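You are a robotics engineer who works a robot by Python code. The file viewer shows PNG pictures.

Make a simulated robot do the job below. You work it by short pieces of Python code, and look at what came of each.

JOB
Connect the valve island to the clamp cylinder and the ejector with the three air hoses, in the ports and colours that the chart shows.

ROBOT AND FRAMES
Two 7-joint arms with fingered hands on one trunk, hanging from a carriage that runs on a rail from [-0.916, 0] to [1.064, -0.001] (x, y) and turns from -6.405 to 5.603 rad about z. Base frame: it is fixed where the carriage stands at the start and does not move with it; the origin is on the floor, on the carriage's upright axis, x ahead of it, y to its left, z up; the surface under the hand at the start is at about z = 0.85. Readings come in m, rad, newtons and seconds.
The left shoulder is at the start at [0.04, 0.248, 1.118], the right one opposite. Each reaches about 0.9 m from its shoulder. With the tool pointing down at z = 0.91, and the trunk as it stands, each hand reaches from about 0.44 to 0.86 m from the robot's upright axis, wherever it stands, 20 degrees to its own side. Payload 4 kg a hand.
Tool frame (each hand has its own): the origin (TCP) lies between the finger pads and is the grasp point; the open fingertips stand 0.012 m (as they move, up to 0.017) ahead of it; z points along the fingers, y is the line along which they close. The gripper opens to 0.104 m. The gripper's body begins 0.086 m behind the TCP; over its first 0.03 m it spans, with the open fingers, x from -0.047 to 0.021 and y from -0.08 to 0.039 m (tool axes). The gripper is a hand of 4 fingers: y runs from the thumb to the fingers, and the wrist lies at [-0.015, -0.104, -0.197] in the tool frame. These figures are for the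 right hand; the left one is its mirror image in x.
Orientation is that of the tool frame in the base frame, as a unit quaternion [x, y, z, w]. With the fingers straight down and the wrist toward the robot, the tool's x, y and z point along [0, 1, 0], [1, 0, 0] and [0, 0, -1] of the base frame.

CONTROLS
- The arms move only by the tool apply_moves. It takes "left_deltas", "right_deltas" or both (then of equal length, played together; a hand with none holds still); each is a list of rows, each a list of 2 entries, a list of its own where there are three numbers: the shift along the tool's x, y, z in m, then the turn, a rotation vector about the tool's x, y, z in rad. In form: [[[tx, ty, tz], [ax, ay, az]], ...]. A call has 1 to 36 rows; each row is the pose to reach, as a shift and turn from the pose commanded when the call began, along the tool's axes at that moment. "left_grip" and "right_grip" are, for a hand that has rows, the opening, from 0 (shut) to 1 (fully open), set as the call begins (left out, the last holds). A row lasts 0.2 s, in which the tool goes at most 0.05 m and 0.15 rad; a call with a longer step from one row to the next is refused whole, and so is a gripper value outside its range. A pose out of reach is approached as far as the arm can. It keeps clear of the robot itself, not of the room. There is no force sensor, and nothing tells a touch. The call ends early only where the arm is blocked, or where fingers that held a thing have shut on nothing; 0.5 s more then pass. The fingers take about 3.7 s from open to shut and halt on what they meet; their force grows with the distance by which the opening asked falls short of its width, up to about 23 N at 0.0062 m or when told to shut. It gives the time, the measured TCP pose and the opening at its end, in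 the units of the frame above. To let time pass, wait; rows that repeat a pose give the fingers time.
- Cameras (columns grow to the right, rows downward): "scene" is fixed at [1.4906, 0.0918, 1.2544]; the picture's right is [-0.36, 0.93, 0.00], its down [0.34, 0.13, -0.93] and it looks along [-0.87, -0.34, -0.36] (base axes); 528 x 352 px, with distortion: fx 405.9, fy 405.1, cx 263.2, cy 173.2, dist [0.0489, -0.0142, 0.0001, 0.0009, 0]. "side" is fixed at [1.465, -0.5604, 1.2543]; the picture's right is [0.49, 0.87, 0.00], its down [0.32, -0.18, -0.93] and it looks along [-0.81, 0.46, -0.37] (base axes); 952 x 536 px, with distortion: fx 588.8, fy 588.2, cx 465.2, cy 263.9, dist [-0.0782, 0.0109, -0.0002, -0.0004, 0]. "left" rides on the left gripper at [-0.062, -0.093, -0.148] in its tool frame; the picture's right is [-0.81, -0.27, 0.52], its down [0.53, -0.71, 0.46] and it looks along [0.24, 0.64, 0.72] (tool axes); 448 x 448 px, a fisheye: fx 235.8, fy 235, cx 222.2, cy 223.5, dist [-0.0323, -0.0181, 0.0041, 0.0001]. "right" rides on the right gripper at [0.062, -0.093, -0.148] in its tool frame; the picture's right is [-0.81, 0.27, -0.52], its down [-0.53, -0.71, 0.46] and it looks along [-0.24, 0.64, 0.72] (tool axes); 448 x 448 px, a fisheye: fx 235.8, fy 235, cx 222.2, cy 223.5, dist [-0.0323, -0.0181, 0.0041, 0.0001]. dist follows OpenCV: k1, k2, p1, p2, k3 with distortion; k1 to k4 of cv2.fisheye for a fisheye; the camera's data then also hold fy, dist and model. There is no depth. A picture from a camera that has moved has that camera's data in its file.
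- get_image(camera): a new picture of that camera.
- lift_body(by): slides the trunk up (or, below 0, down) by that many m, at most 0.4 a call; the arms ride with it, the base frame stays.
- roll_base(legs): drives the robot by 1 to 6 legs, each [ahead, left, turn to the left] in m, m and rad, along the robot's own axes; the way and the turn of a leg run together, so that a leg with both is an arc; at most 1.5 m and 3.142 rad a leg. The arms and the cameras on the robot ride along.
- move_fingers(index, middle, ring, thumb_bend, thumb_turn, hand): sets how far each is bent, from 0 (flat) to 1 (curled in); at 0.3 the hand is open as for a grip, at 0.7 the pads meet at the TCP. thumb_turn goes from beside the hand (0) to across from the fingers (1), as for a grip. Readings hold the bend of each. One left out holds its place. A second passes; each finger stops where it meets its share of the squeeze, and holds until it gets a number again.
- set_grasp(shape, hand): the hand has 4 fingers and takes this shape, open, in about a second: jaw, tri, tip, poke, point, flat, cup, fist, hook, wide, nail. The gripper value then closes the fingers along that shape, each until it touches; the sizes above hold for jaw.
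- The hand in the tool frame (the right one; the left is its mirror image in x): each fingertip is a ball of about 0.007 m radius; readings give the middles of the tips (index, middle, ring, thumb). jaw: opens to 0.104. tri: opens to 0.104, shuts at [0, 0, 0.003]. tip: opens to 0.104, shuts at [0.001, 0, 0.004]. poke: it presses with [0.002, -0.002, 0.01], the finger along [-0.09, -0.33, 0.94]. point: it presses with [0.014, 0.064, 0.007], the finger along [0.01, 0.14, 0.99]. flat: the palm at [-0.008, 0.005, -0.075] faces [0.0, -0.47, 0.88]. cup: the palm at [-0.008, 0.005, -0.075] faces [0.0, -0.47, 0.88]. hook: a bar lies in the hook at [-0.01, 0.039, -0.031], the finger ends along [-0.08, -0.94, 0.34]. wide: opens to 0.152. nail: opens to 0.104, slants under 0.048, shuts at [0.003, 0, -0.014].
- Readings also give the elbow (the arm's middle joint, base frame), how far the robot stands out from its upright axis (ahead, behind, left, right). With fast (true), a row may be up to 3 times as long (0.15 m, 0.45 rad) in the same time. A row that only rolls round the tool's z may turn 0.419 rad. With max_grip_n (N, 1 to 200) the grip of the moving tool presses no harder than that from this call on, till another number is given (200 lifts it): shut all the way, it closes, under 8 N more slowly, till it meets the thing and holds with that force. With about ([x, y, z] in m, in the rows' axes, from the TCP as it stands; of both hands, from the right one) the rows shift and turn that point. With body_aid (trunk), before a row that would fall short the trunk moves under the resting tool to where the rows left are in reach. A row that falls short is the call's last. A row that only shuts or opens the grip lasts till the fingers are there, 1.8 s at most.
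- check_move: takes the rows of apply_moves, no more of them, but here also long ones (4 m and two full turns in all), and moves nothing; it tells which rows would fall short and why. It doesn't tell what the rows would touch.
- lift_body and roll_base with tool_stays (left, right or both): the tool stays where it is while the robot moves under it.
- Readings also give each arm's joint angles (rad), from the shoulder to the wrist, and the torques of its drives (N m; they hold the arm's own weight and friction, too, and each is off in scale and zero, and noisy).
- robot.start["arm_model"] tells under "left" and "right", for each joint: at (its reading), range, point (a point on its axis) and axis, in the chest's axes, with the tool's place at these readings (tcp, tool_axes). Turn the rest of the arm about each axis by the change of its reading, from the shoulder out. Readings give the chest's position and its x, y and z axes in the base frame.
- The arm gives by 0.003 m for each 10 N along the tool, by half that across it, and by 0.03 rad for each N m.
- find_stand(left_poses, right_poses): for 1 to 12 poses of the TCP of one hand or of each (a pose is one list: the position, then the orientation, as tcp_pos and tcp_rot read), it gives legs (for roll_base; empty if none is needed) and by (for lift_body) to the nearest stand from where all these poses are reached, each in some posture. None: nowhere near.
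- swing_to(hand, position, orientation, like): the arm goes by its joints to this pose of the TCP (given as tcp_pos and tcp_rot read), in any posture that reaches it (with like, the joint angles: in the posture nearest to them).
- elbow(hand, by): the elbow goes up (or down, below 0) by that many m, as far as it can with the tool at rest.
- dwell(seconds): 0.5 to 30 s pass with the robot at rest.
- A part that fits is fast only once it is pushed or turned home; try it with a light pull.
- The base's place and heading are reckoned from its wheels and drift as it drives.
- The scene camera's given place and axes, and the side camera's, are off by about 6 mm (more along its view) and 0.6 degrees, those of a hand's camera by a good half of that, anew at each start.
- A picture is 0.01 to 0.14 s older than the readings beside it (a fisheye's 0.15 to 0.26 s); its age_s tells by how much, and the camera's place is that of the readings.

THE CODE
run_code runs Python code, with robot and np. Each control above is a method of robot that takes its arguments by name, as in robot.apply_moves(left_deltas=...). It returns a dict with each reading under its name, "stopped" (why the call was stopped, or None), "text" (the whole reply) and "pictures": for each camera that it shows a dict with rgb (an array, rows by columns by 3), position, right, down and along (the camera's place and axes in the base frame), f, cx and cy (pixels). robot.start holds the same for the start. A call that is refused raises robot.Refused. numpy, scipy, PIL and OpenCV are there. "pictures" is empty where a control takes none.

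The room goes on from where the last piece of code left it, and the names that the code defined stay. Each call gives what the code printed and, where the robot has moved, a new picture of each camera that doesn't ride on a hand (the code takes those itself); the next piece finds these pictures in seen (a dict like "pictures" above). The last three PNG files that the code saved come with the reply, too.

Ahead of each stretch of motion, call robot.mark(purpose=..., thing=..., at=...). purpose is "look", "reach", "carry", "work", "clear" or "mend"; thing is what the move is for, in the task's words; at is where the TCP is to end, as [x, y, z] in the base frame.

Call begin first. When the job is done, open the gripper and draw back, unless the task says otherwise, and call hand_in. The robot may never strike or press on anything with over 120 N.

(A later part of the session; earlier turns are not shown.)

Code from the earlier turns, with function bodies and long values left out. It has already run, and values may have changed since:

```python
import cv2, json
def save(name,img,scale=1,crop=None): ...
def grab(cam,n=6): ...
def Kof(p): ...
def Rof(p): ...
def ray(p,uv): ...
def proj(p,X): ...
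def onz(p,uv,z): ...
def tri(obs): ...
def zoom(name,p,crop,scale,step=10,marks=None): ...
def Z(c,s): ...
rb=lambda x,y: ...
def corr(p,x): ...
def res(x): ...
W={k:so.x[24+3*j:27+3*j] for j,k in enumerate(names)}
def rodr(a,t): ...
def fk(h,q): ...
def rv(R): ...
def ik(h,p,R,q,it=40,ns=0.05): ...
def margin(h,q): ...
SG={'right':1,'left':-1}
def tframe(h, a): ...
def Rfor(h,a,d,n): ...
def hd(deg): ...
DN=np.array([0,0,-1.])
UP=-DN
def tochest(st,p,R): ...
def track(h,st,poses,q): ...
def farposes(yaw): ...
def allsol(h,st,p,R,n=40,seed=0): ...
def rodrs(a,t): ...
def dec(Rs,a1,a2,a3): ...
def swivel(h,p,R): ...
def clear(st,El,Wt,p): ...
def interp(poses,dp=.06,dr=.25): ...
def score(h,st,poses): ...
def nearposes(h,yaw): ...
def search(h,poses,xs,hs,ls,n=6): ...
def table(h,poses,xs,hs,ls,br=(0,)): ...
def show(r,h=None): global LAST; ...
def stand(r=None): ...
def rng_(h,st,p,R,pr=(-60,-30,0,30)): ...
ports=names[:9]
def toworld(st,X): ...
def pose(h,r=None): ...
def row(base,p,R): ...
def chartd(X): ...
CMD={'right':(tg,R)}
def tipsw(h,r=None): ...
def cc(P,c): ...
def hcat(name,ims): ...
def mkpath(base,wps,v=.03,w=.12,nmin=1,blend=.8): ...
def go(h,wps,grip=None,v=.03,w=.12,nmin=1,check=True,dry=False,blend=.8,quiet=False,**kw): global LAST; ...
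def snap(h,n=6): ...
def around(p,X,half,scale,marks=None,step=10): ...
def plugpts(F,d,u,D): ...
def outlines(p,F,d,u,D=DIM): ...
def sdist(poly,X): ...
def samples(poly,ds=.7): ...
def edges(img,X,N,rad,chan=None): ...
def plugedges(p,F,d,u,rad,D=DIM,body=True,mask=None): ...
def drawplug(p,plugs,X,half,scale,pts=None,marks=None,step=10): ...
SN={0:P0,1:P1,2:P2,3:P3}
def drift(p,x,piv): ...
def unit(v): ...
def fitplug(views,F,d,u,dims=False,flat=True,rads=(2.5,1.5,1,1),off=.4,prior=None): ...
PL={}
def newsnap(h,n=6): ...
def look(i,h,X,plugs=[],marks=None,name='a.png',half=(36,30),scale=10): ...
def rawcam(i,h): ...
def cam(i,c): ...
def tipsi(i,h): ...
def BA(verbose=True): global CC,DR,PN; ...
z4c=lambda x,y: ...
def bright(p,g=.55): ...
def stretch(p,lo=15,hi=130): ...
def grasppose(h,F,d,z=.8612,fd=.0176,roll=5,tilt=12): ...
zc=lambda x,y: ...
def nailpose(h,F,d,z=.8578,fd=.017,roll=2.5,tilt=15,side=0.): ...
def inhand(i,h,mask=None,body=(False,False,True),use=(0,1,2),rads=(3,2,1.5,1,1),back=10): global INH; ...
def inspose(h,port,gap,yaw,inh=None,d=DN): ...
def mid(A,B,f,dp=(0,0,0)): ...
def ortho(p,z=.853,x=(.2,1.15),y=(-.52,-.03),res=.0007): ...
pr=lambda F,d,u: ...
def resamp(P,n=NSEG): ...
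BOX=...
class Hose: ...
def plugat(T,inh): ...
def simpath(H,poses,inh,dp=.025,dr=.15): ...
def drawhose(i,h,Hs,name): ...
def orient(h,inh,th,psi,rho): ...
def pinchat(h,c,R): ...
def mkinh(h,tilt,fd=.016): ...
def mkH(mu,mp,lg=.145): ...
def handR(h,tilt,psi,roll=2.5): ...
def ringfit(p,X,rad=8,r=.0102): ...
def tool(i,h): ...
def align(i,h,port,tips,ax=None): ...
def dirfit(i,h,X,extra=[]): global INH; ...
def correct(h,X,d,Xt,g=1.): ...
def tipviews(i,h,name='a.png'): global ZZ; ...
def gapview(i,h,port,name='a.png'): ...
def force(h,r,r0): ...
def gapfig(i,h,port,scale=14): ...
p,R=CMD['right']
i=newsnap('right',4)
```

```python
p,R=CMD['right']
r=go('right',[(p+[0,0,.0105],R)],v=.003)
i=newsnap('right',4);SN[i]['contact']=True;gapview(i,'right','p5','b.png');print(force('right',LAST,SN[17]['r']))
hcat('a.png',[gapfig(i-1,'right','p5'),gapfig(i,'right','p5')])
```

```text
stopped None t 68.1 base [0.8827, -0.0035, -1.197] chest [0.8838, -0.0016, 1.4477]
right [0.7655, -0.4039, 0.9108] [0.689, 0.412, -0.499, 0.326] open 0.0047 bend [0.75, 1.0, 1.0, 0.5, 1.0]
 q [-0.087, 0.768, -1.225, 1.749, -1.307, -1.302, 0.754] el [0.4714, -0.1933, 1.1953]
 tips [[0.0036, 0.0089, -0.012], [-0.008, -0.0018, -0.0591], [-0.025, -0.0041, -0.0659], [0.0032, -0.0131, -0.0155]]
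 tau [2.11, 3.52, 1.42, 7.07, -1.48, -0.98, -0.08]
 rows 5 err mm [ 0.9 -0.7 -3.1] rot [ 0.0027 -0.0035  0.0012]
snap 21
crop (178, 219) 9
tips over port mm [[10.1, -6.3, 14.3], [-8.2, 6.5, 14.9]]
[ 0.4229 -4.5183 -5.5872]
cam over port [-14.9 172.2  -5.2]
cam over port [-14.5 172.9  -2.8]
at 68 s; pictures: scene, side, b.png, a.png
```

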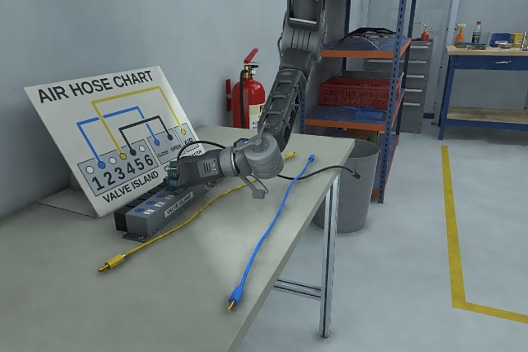

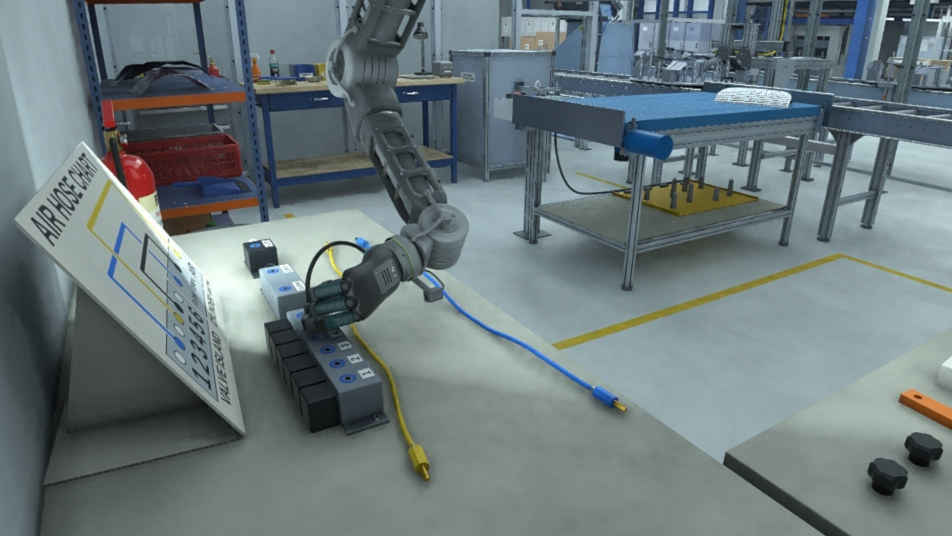

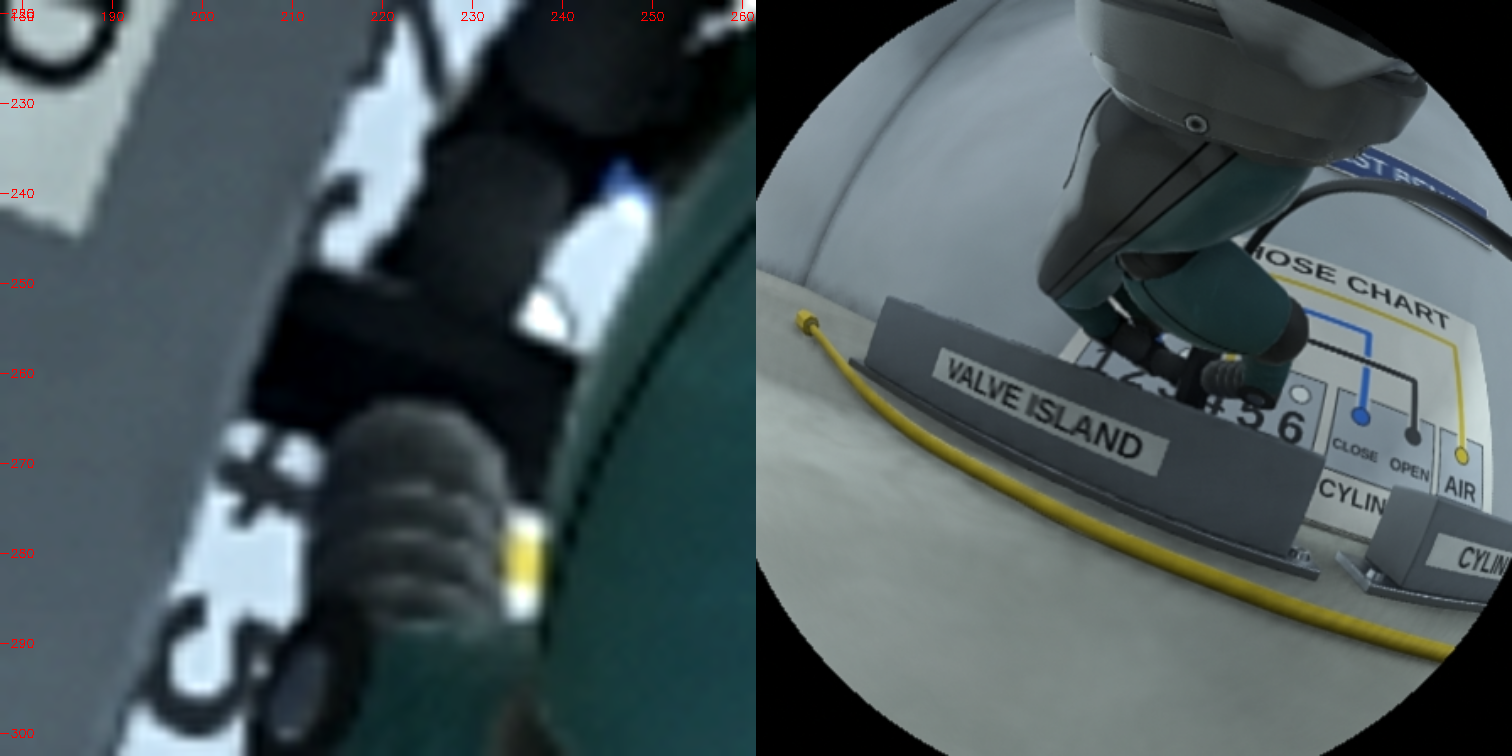

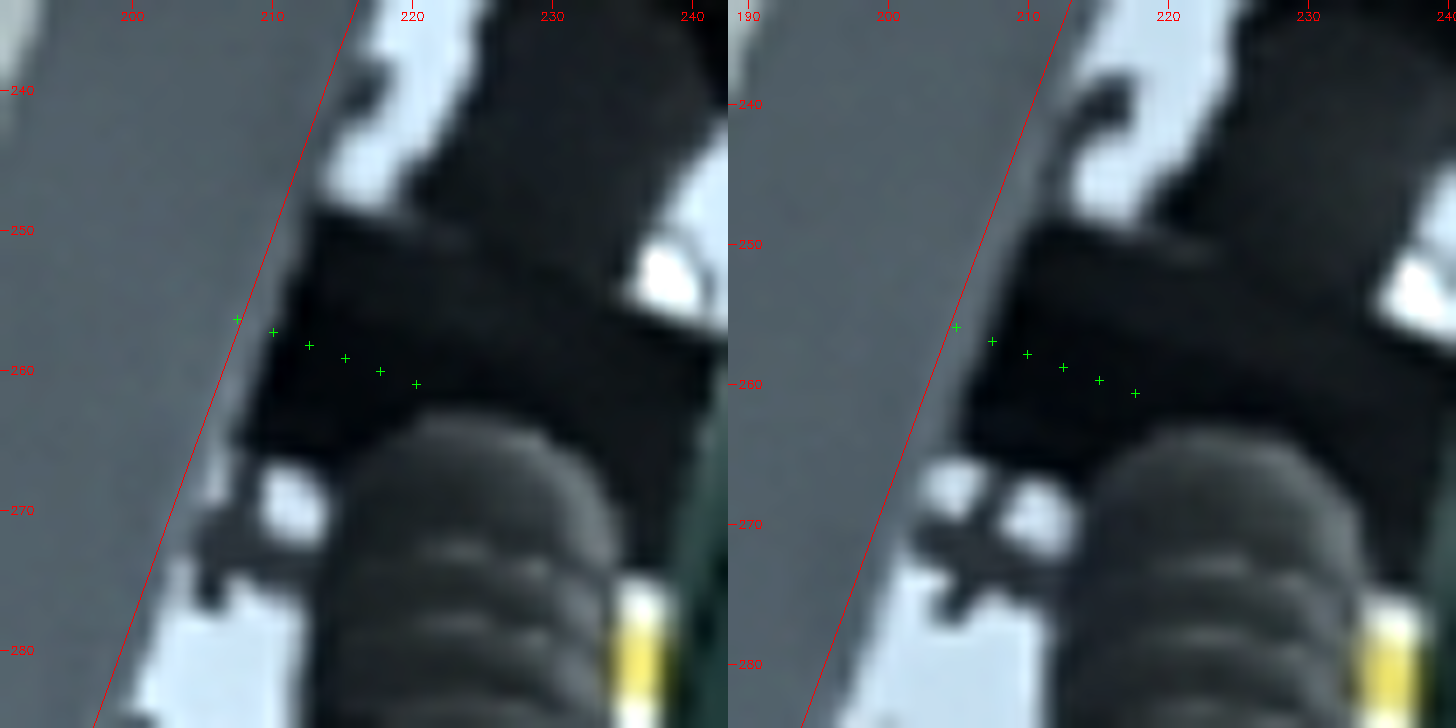

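```python
p,R=CMD['right'];p=p-UP*.003;n=hd(-115)
robot.mark(purpose='clear',thing='black air hose in port 5',at=(p-n*.035+UP*.02).tolist())
r=go('right',[(p,R)],grip=.25,check=False,quiet=True)
r=go('right',[(p,R)],grip=.25,check=False,quiet=True) if LAST['right_opening']<.02 else r
print(LAST['right_opening'])
r=go('right',[(p-n*.018+UP*.004,R),(p-n*.035+UP*.02,R)],v=.012)
i=newsnap('right',6);gapview(i,'right','p5','b.png')
hcat('a.png',[gapfig(i,'right','p5'),drawplug(cam(i,'side'),[(W['p5'],DN,hd(-115))],W['p5']+UP*.015,(20,26),14)])
```

```text
rows 1 err mm [ 1.4 -0.3 -1.3] rot [ 0.0017 -0.0027  0.0044]
 rows 1 err mm [ 1.4 -0.1 -1.3] rot [ 0.0013 -0.0043  0.0022]
0.0265
stopped None t 71.1 base [0.8827, -0.0035, -1.197] chest [0.8837, -0.0014, 1.4479]
right [0.7805, -0.3711, 0.93] [0.689, 0.412, -0.499, 0.325] open 0.0262 bend [0.71, 0.93, 0.95, 0.5, 1.0]
 q [-0.129, 0.747, -1.243, 1.824, -1.337, -1.36, 0.679] el [0.4732, -0.1755, 1.1858]
 tips [[0.0029, 0.0202, -0.0132], [-0.0084, -0.004, -0.0468], [-0.0249, -0.007, -0.0567], [0.0027, -0.0204, -0.0152]]
 tau [2.32, 3.28, 1.53, 5.97, -0.8, -0.34, 0.01]
 rows 5 err mm [ 1.1  0.4 -0.9] rot [ 0.0041 -0.0027  0.0002]
snap 22
crop (147, 229) 9
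tips over port mm [[35.3, 22.7, 35.1], [-0.2, 42.6, 34.4]]
cam over port [  0.3 206.1  16.8]
crop (289, 288) 14;
at 71 s; pictures: scene, side, b.png, a.png
```

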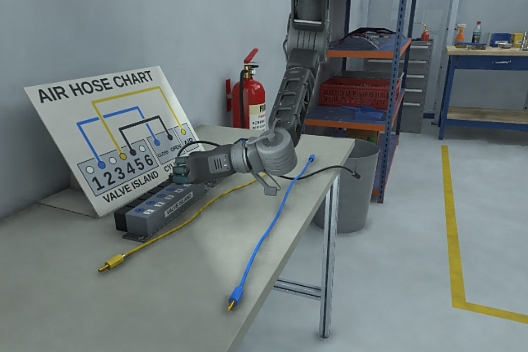

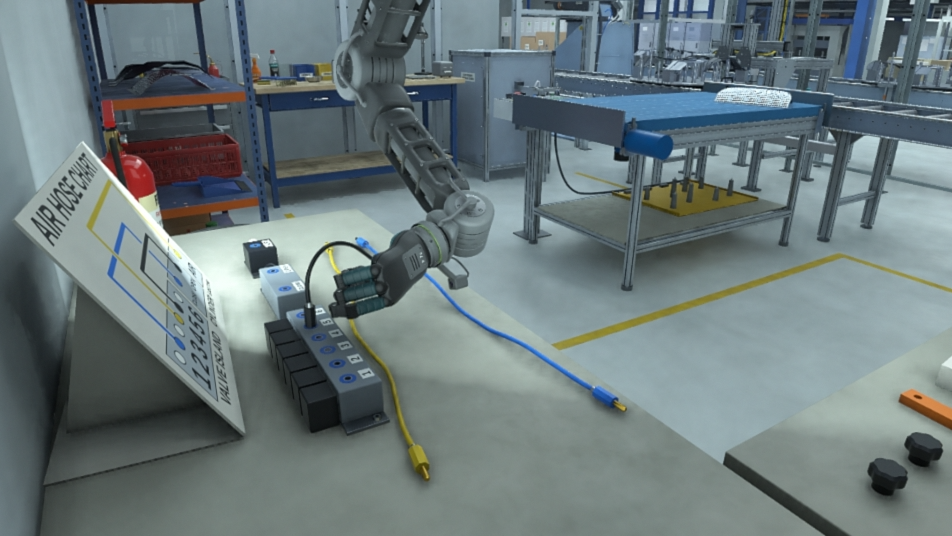

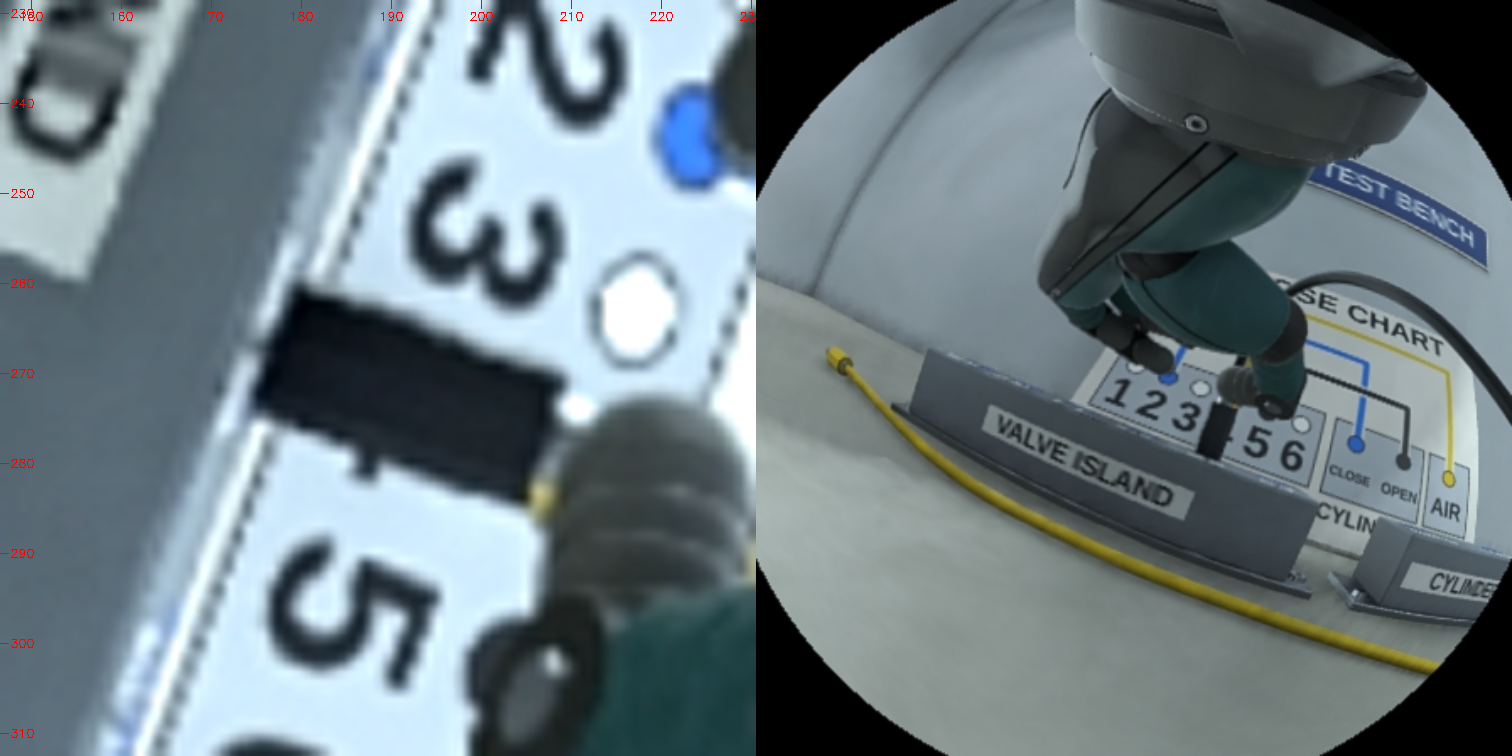

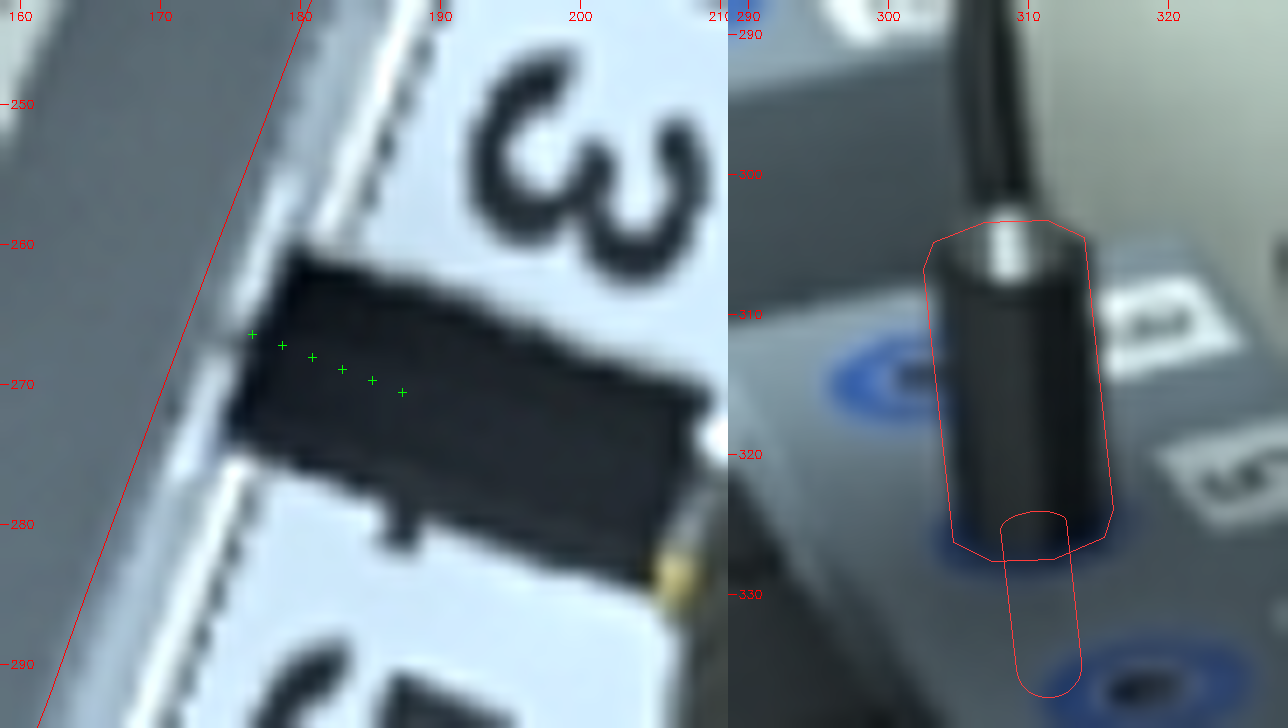

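```python
F,d,u,o,D,E=fitplug([(cam(22,'side'),),(cam(22,'scene'),),(cam(14,'right'),),(cam(2,'right'),)],*PL['yF']);PL['yF']=(F,d,u);print(F,d,u,o)
pg,Rg=nailpose('right',F,d,fd=.018,tilt=18,side=.0015)
robot.mark(purpose='reach',thing='yellow air hose, island end',at=pg.tolist())
A=CMD['right'];T=(pg+UP*.025,Rg)
r=go('right',[mid(A,T,.3,(0.01,.02,.05)),mid(A,T,.85,(0.02,0.005,.055)),T],v=.03,w=.12)
i=newsnap('right');F,d,u,o,D,E=fitplug([(cam(22,'side'),),(cam(22,'scene'),),(cam(i,'right'),True,lambda X:X[:,0]<208)],*PL['yF']);PL['yF']=(F,d,u);print(F,d,u,o)
def rel(i,h,pl): F,d,u=pl;print('tips rel (along,lat,up)',((tipsi(i,h)[[0,3]]-F)@np.array([d,np.cross(UP,d),UP]).T*1e3).round(1).tolist())
rel(i,'right',PL['yF']);look(i,'right',F-d*.012,[PL['yF']],tipsi(i,'right'))
```

```text
[ 1.0425 -0.3656  0.8578] [ 0.9833 -0.1821  0.0007] [0.013  0.0737 0.9972] [[ 0.13    0.0809]
 [-0.1375 -0.204 ]
 [ 0.0474  0.071 ]
 [ 0.0282 -0.0242]]
stopped None t 75.2 base [0.8827, -0.0035, -1.197] chest [0.8829, -0.0004, 1.4493]
right [1.0279, -0.3645, 0.8671] [0.984, -0.085, 0.154, 0.034] open 0.0262 bend [0.71, 0.93, 0.95, 0.5, 1.0]
 q [-0.129, 0.089, -0.799, 1.59, -0.728, -1.082, 1.686] el [0.6558, -0.1107, 1.123]
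 tips [[0.0029, 0.0202, -0.0132], [-0.0084, -0.004, -0.0468], [-0.0249, -0.007, -0.0567], [0.0027, -0.0204, -0.0152]]
 tau [4.09, -4.18, -0.28, 7.99, -0.49, 0.33, -0.02]
 rows 18 err mm [ 1.7  0.7 -1.9] rot [ 0.0029 -0.0005  0.0043]
snap 23
[ 1.0424 -0.3649  0.8571] [ 0.9835 -0.1811  0.0003] [0.0035 0.0207 0.9998] [[-0.3884 -0.1566]
 [-0.4893 -0.6154]
 [-0.3936  0.575 ]]
tips rel (along,lat,up) [[-16.2, -22.2, 24.7], [-17.1, 18.4, 24.9]]
crop (383, 430) 10; crop (77, 232) 10; crop (175, 244) 10;
at 75 s; pictures: scene, side, a.png
```

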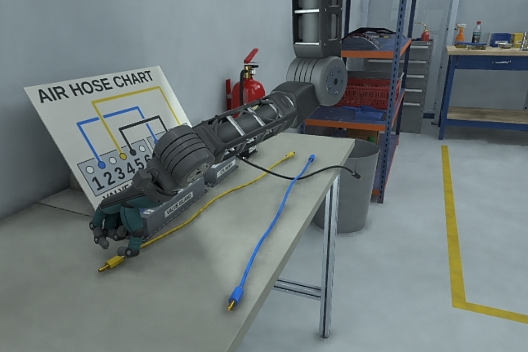

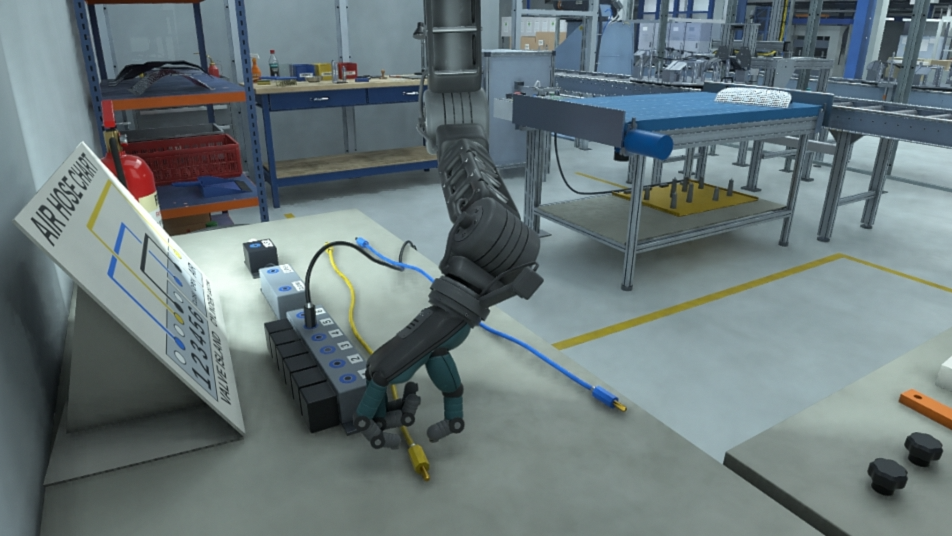

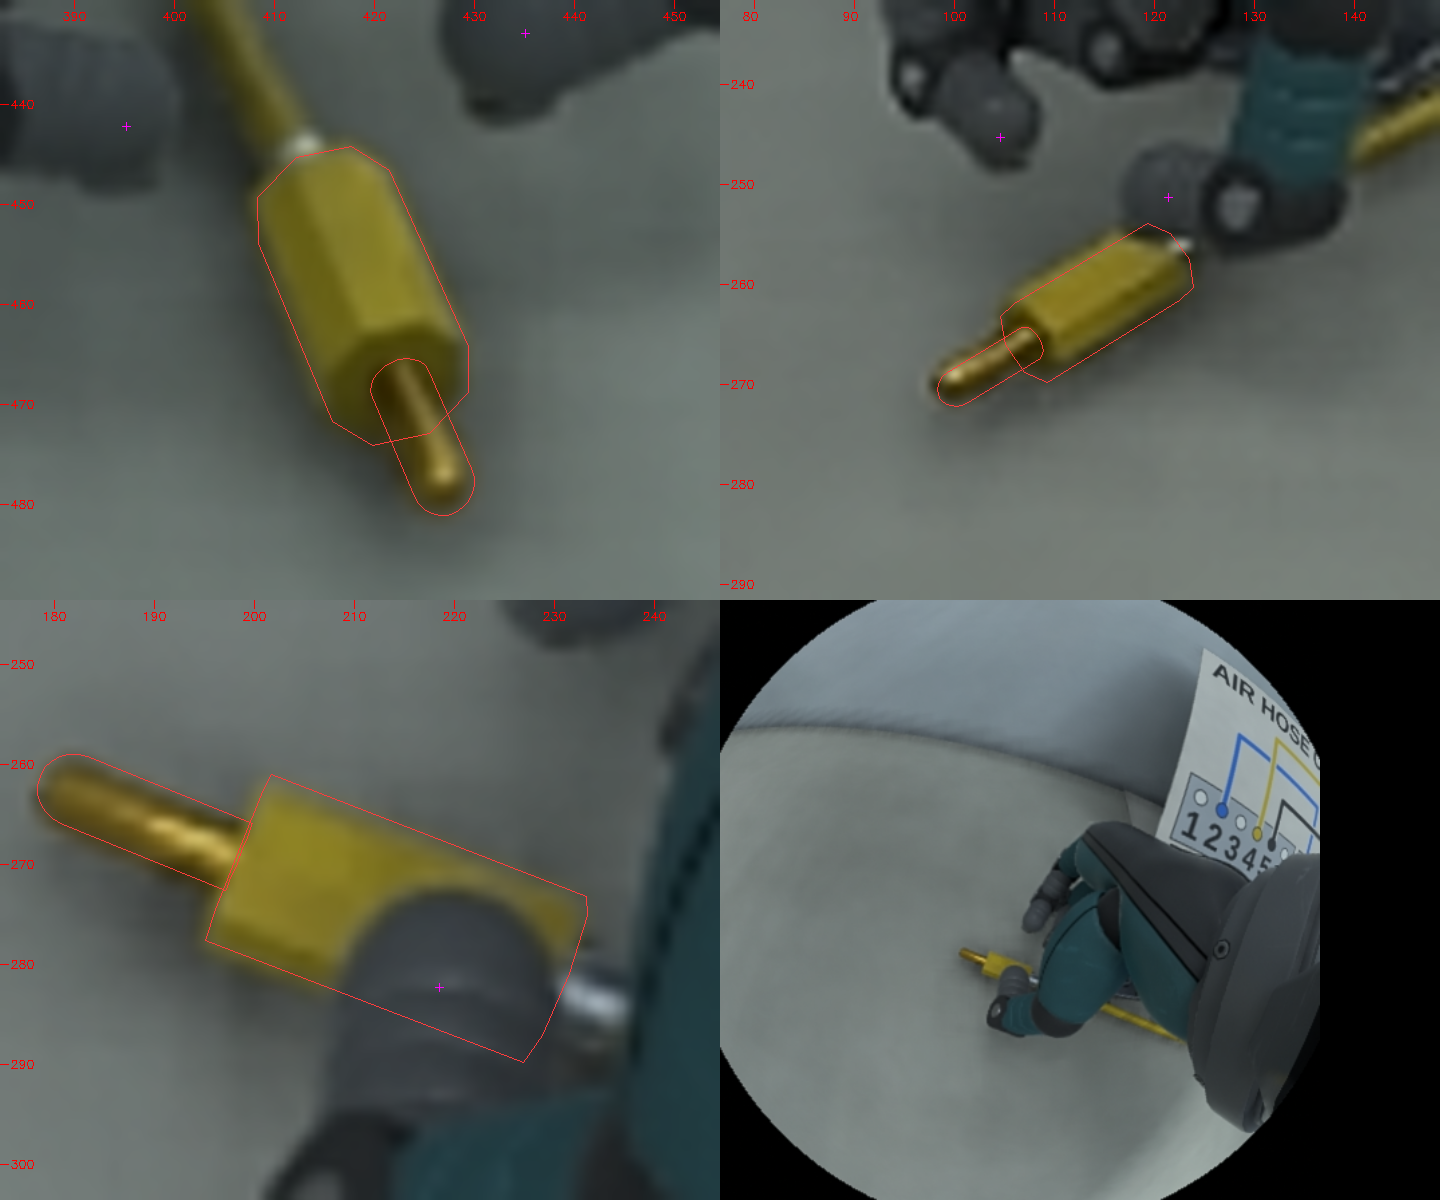

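```python
pg,Rg=nailpose('right',F,d,z=.8582,fd=.019,tilt=18,side=.001);r0=LAST
r=go('right',[(pg,Rg)],v=.009);f_=force('right',LAST,r0);print('force',f_)
T_=tipsw('right');print(((T_[[0,3]]-F)@np.array([d,np.cross(UP,d),UP]).T*1e3).round(1))
if f_[2]>1.2:
    r=go('right',[(pg,Rg)],grip=0.,check=False,max_grip_n=6)
i=newsnap('right');SN[i]['contact']=True;rel(i,'right',PL['yF']);look(i,'right',F-d*.008,[PL['yF']],tipsi(i,'right'))
```

```text
stopped None t 76.3 base [0.8827, -0.0035, -1.197] chest [0.8829, -0.0003, 1.4494]
right [1.0263, -0.3642, 0.8455] [0.984, -0.084, 0.154, 0.034] open 0.0262 bend [0.71, 0.93, 0.95, 0.5, 1.0]
 q [-0.119, 0.075, -0.799, 1.504, -0.756, -1.028, 1.738] el [0.6621, -0.1141, 1.1239]
 tips [[0.0029, 0.0202, -0.0132], [-0.0084, -0.004, -0.0468], [-0.0249, -0.007, -0.0567], [0.0027, -0.0204, -0.0152]]
 tau [4.04, -4.04, 0.17, 6.23, -0.38, 0.3, 0.04]
 rows 5 err mm [ 1.1 -0.3  1.1] rot [ 0.0026 -0.0004  0.0053]
force [-1.3583  2.0476  4.3331]
[[-17.2 -21.9   2.7]
 [-18.2  18.8   2.9]]
stopped None t 77.9 base [0.8827, -0.0035, -1.197] chest [0.8829, -0.0003, 1.4493]
right [1.0252, -0.365, 0.8434] [0.984, -0.084, 0.154, 0.035] open 0.0093 bend [0.74, 0.96, 0.98, 0.5, 1.0]
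 q [-0.12, 0.075, -0.799, 1.503, -0.757, -1.028, 1.738] el [0.6621, -0.1141, 1.1239]
 tips [[0.0025, 0.0119, -0.0136], [-0.0076, -0.0041, -0.0518], [-0.0246, -0.0071, -0.0601], [0.0029, -0.0136, -0.0164]]
 tau [3.91, -3.72, -0.04, 7.13, -0.53, 0.17, 0.01]
 rows 1 err mm [ 0.  -1.1 -1. ] rot [ 0.0006 -0.0003  0.005 ]
snap 24
tips rel (along,lat,up) [[-18.1, -14.1, 0.4], [-18.7, 11.5, 2.1]]
crop (384, 432) 10; crop (75, 233) 10; crop (176, 227) 10;
at 78 s; pictures: scene, side, a.png
```

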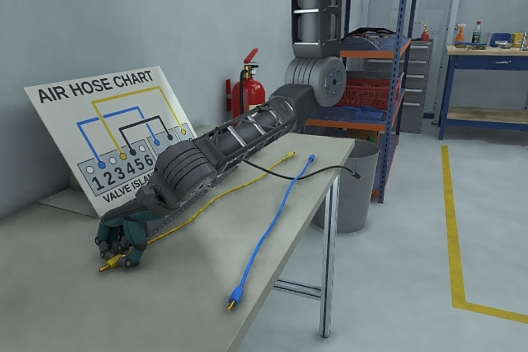

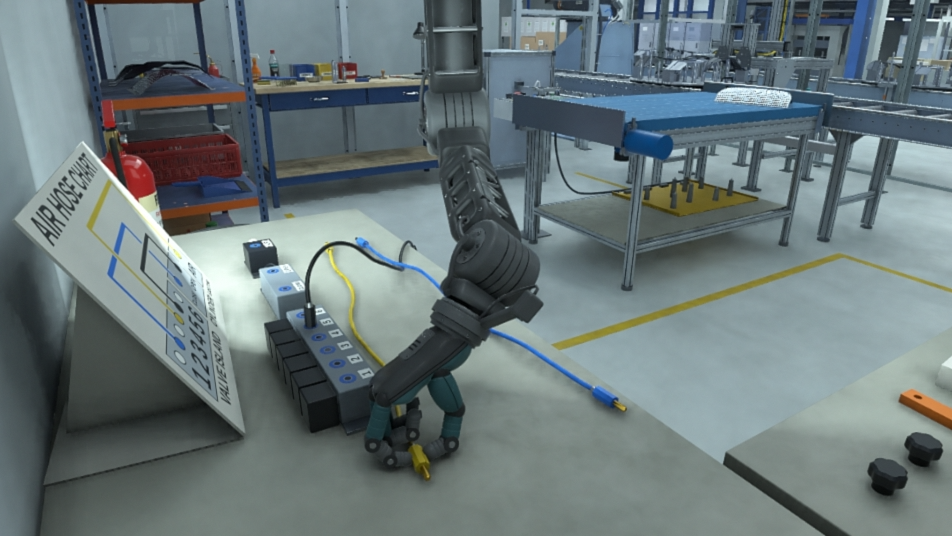

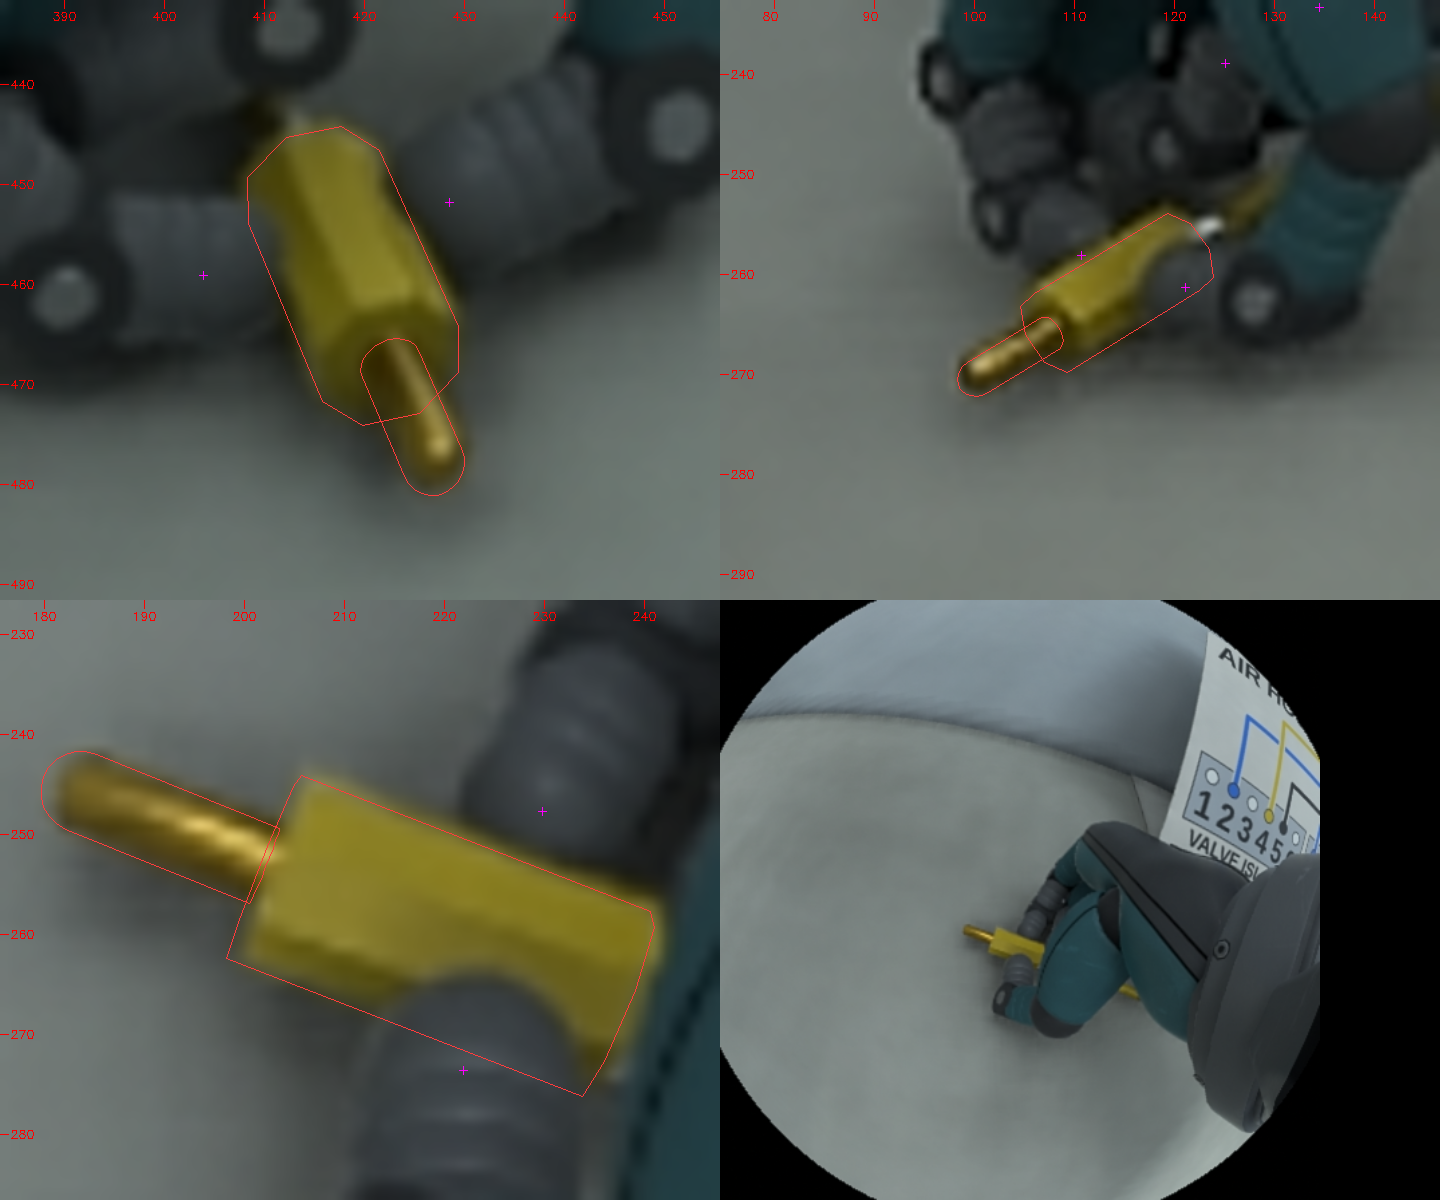

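```python
p,R=tool(i,'right');INH=(R.T@(F-p),R.T@d,R.T@u);print(INH)
Y0=[(1.011,-.36),(.96,-.35),(.9,-.332),(.85,-.321),(.78,-.322),(.7,-.313),(.65,-.293),(.6,-.274),(.55,-.267),(.48,-.264),(.405,-.25)]
BOX.append(((.762,-.398,.8),(.776,-.384,.97)))
import matplotlib;matplotlib.use('Agg')
```

```text
(array([ 0.0198, -0.0021, -0.0082]), array([0.9505, 0.0042, 0.3107]), array([ 0.3106,  0.0213, -0.9503]))
Traceback (most recent call last):
  File "code55", line 5, in <module>
    import matplotlib;matplotlib.use('Agg')
    ^^^^^^^^^^^^^^^^^
ModuleNotFoundError: No module named 'matplotlib'
at 78 s; pictures: none, as the robot has not moved
```

```python
A=CMD['right'];T=inspose('right',W['p4'],.025,-125);T2=inspose('right',W['p4'],-.018,-125)
for mu,mp in [(.5,.4),(.7,.7)]:
  for dy in (.0,.05,.1):
    H=Hose([(*k,.853) for k in Y0],.145,mu,mp);m=simpath(H,[A,(A[0]+UP*.025,A[1]),mid(A,T,.5,(0,dy,.045)),T,T2],INH)
    print(mu,dy,(m[:,0]*1e3).round().astype(int).tolist());print('   ',H.X[[2,4,7,10,14,21,28]].round(2).tolist())
# black hose now
for uv in [(358,176),(352,170),(335,166),(300,179),(270,173)]: print(uv,onz(cam(24,'scene'),uv,.853))
zoom('a.png',SN[24]['scene'],(230,140,380,200),9,10);zoom('b.png',SN[24]['side'],(295,225,445,325),8,10)
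```

```text
0.5 0.0 [6, 10, 13, 18, 22, 24, 27, 29, 31, 31, 33, 34, 34, 33, 34, 34, 33, 29, 26]
    [[0.8, -0.4, 0.97], [0.77, -0.41, 1.0], [0.7, -0.42, 1.01], [0.65, -0.42, 0.99], [0.59, -0.39, 0.93], [0.49, -0.3, 0.86], [0.35, -0.22, 0.85]]
0.5 0.05 [6, 10, 13, 18, 22, 24, 27, 29, 31, 33, 35, 36, 36, 36, 35, 35, 32, 29, 26]
    [[0.8, -0.4, 0.97], [0.77, -0.4, 1.0], [0.7, -0.42, 1.01], [0.64, -0.42, 0.98], [0.58, -0.39, 0.92], [0.48, -0.3, 0.86], [0.35, -0.22, 0.85]]
0.5 0.1 [6, 10, 13, 19, 22, 25, 27, 29, 32, 35, 36, 37, 38, 39, 35, 35, 32, 29, 26]
    [[0.8, -0.4, 0.97], [0.77, -0.4, 1.0], [0.7, -0.42, 1.01], [0.64, -0.42, 0.98], [0.58, -0.39, 0.92], [0.48, -0.3, 0.86], [0.34, -0.23, 0.85]]
0.7 0.0 [6, 10, 13, 17, 16, 17, 19, 24, 30, 27, 32, 32, 33, 32, 31, 29, -28, -29, -29]
    [[0.8, -0.38, 0.97], [0.79, -0.34, 1.0], [0.77, -0.28, 0.99], [0.73, -0.24, 0.96], [0.67, -0.2, 0.9], [0.53, -0.22, 0.85], [0.38, -0.25, 0.85]]
0.7 0.05 [6, 10, 13, 18, 18, 17, 18, 24, 27, 32, 34, 35, 36, 36, 35, 35, 32, 32, 28]
    [[0.8, -0.4, 0.97], [0.77, -0.41, 1.0], [0.71, -0.43, 1.01], [0.65, -0.43, 0.98], [0.61, -0.39, 0.91], [0.53, -0.27, 0.85], [0.38, -0.25, 0.85]]
0.7 0.1 [6, 10, 13, 18, 19, 16, 17, 23, 27, 30, 33, 35, 37, 38, 38, 35, 34, 31, 27]
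    [[0.8, -0.4, 0.97], [0.77, -0.41, 1.0], [0.71, -0.43, 1.01], [0.66, -0.43, 0.98], [0.61, -0.39, 0.91], [0.53, -0.28, 0.85], [0.38, -0.25, 0.85]]
(358, 176) [ 0.4798 -0.0287  0.853 ]
(352, 170) [ 0.4406 -0.0506  0.853 ]
(335, 166) [ 0.4247 -0.1003  0.853 ]
(300, 179) [ 0.5506 -0.1665  0.853 ]
(270, 173) [ 0.5362 -0.2545  0.853 ]
at 78 s; pictures: a.png, b.png
```

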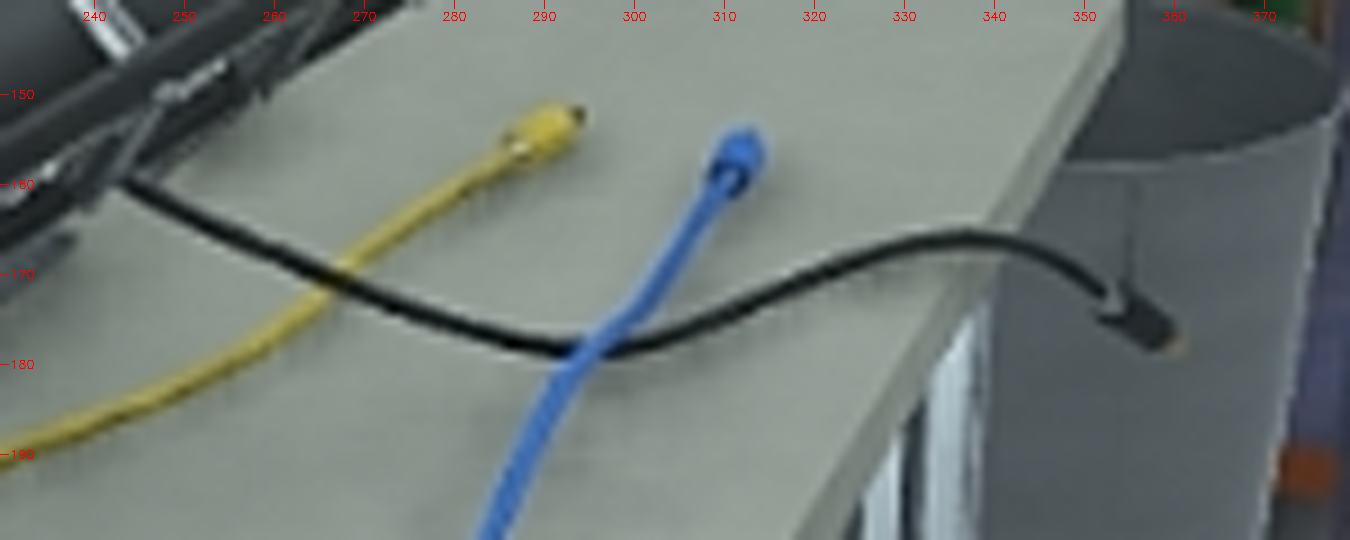

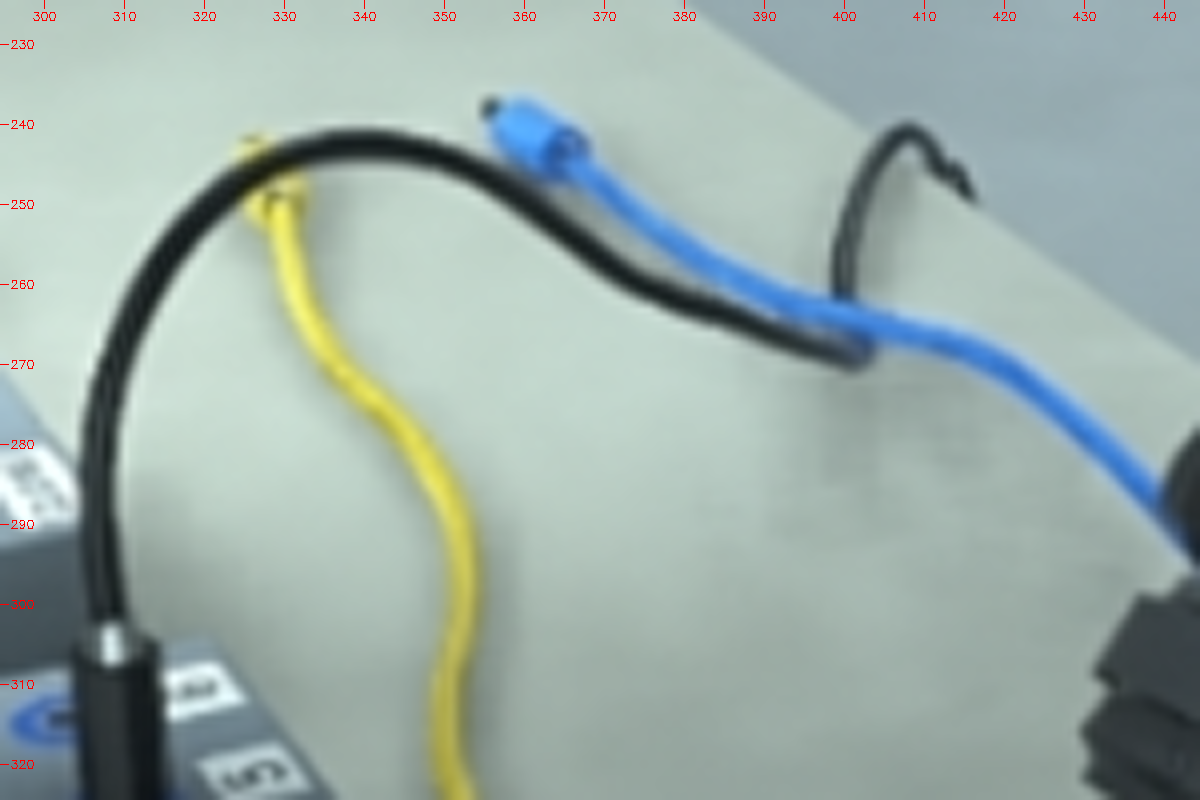

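```python
for nm,ws in {'a':[([.94,-.335,.925],15,155,15),([.86,-.36,.955],55,170,45)],'b':[([.94,-.335,.925],10,160,15),([.86,-.365,.955],50,180,40)],'c':[([.94,-.335,.925],5,150,10),([.85,-.37,.955],45,160,45)]}.items():
    wps=[(A[0]+UP*.025,A[1])]+[pinchat('right',c,orient('right',INH,th,ps,ro)) for c,th,ps,ro in ws]+[T]
    go('right',wps,dry=True,v=.025,w=.1)
    for mu,mp in [(.5,.4),(.7,.7)]:
        H=Hose([(*k,.853) for k in Y0],.145,mu,mp);m=simpath(H,[A]+wps+[T2],INH)
        print(nm,mu,(m[:,0]*1e3).round().astype(int).tolist());print('   ',H.X[[2,4,7,10,14,21,28]].round(2).tolist())
```

```text
24 every row is in reach
right fingertips at the last pose, as now bent (base frame): [[0.817, -0.399, 0.956], [0.823, -0.364, 0.979], [0.822, -0.36, 0.997], [0.797, -0.383, 0.957]]
a 0.5 [6, 10, 13, 17, 19, 21, 22, 22, 21, 20, 18, 17, 15, 13, 12, 12, 12, 11, 7, 1, -4, -8]
    [[0.8, -0.38, 0.97], [0.77, -0.36, 1.0], [0.72, -0.31, 0.99], [0.67, -0.28, 0.96], [0.6, -0.26, 0.91], [0.46, -0.25, 0.85], [0.31, -0.24, 0.85]]
a 0.7 [6, 10, 13, 15, 15, 13, 11, 8, 3, -1, -4, -7, -8, -10, -12, -13, -15, -18, -22, -28, -30, -31]
    [[0.8, -0.38, 0.97], [0.8, -0.34, 1.0], [0.77, -0.28, 1.0], [0.74, -0.24, 0.96], [0.68, -0.22, 0.9], [0.54, -0.25, 0.85], [0.38, -0.25, 0.85]]
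24 every row is in reach
right fingertips at the last pose, as now bent (base frame): [[0.817, -0.399, 0.956], [0.823, -0.364, 0.979], [0.822, -0.36, 0.997], [0.797, -0.383, 0.957]]
b 0.5 [6, 10, 13, 17, 19, 21, 22, 22, 22, 22, 23, 24, 25, 24, 24, 22, 18, 13, 6, 1, -3]
    [[0.79, -0.38, 0.97], [0.76, -0.36, 0.99], [0.71, -0.32, 0.99], [0.66, -0.29, 0.96], [0.59, -0.27, 0.91], [0.45, -0.25, 0.85], [0.3, -0.24, 0.85]]
b 0.7 [6, 10, 13, 15, 14, 11, 7, 1, -5, -9, -11, -13, -14, -15, -16, -17, -19, -23, -29, -30, -31]
    [[0.8, -0.38, 0.97], [0.8, -0.34, 1.0], [0.77, -0.28, 1.0], [0.74, -0.24, 0.96], [0.68, -0.22, 0.9], [0.54, -0.25, 0.85], [0.38, -0.25, 0.85]]
26 every row is in reach
right fingertips at the last pose, as now bent (base frame): [[0.817, -0.399, 0.956], [0.823, -0.364, 0.979], [0.822, -0.36, 0.997], [0.797, -0.383, 0.957]]
c 0.5 [6, 10, 13, 16, 18, 20, 20, 20, 20, 18, 17, 14, 11, 8, 9, 9, 9, 9, 8, 6, 3, -2, -5]
    [[0.79, -0.38, 0.97], [0.77, -0.36, 0.99], [0.71, -0.32, 0.99], [0.66, -0.29, 0.96], [0.6, -0.26, 0.91], [0.45, -0.25, 0.85], [0.3, -0.25, 0.85]]
c 0.7 [6, 10, 13, 15, 15, 14, 11, 6, 1, -4, -8, -10, -12, -14, -15, -16, -17, -18, -21, -24, -29, -31, -31]
    [[0.8, -0.38, 0.97], [0.8, -0.34, 1.0], [0.77, -0.28, 1.0], [0.74, -0.24, 0.96], [0.68, -0.22, 0.9], [0.54, -0.25, 0.85], [0.39, -0.25, 0.85]]
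at 78 s; pictures: scene, side
```

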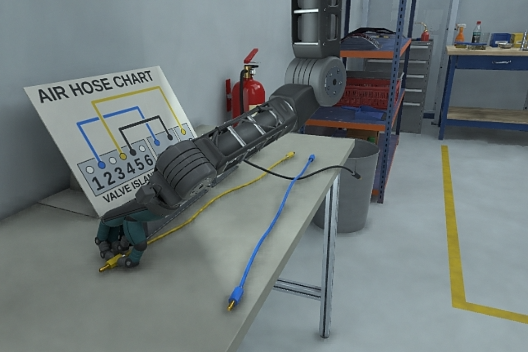

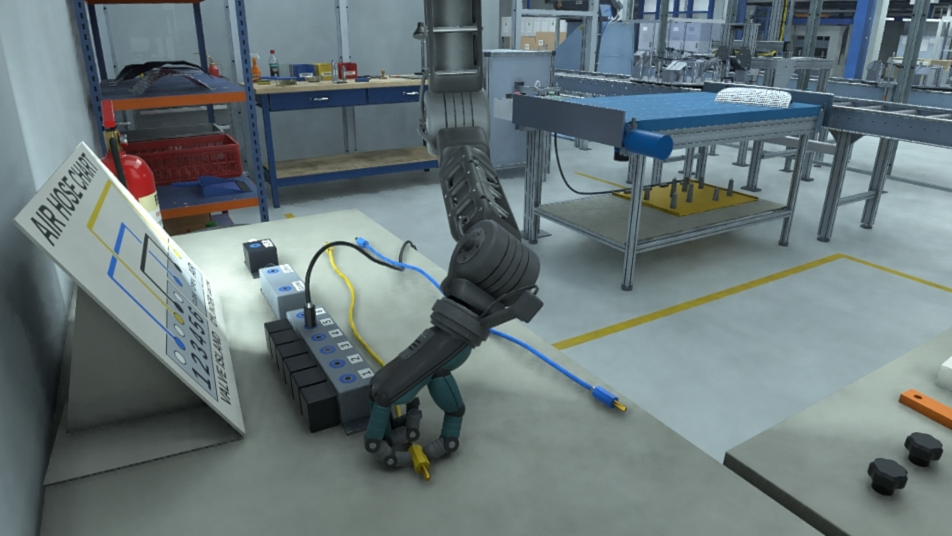

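```python
robot.mark(purpose='carry',thing='yellow air hose to valve island port 4',at=T2[0].tolist())
ws=[([.94,-.335,.925],10,160,15),([.86,-.365,.955],50,180,40)]
wps=[(A[0]+UP*.025,A[1])]+[pinchat('right',c,orient('right',INH,th,ps,ro)) for c,th,ps,ro in ws]+[T]
r=go('right',[(A[0]+UP*.01,A[1])],v=.004,grip=0.,max_grip_n=18,check=False)
if LAST['right_opening']>.004:
    r=go('right',wps,v=.025,w=.1)
i=newsnap('right',4);p,R=tool(i,'right');pl=(p+R@INH[0],R@INH[1],R@INH[2]);look(i,'right',pl[0]-UP*.02,[pl],[W[k] for k in ports],half=(60,50),scale=6)
```

```text
stopped None t 79.3 base [0.8827, -0.0035, -1.197] chest [0.8844, -0.0014, 1.4477]
right [1.0257, -0.3631, 0.853] [0.984, -0.084, 0.154, 0.035] open 0.0088 bend [0.74, 1.0, 1.0, 0.5, 1.0]
 q [-0.119, 0.091, -0.812, 1.543, -0.738, -1.058, 1.726] el [0.6503, -0.1167, 1.1242]
 tips [[0.0026, 0.0097, -0.0127], [-0.008, -0.0027, -0.058], [-0.0258, -0.0041, -0.0657], [0.003, -0.012, -0.0156]]
 tau [4.29, -4.37, -0.05, 7.44, -0.62, 0.24, 0.02]
 rows 5 err mm [ 0.5  0.8 -1.4] rot [ 0.0006 -0.0003  0.005 ]
stopped None t 84.5 base [0.8827, -0.0035, -1.197] chest [0.8843, -0.0015, 1.4475]
right [0.7972, -0.404, 0.9543] [0.717, 0.376, -0.52, 0.272] open 0.0082 bend [0.74, 1.0, 1.0, 0.5, 1.0]
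 q [-0.119, 0.656, -1.115, 1.878, -1.194, -1.389, 0.497] el [0.4974, -0.1754, 1.1758]
 tips [[0.0026, 0.0097, -0.0127], [-0.0076, -0.0015, -0.0595], [-0.0243, -0.0037, -0.0661], [0.003, -0.012, -0.0156]]
 tau [3.1, 2.78, 2.1, 7.04, -0.81, -0.25, 0.06]
 rows 24 err mm [-1.7 -0.1 -1.8] rot [-0.0015 -0.0029  0.0039]
snap 25
crop (256, 270) 6; crop (109, 129) 6; crop (117, 193) 6;
at 85 s; pictures: scene, side, a.png
```

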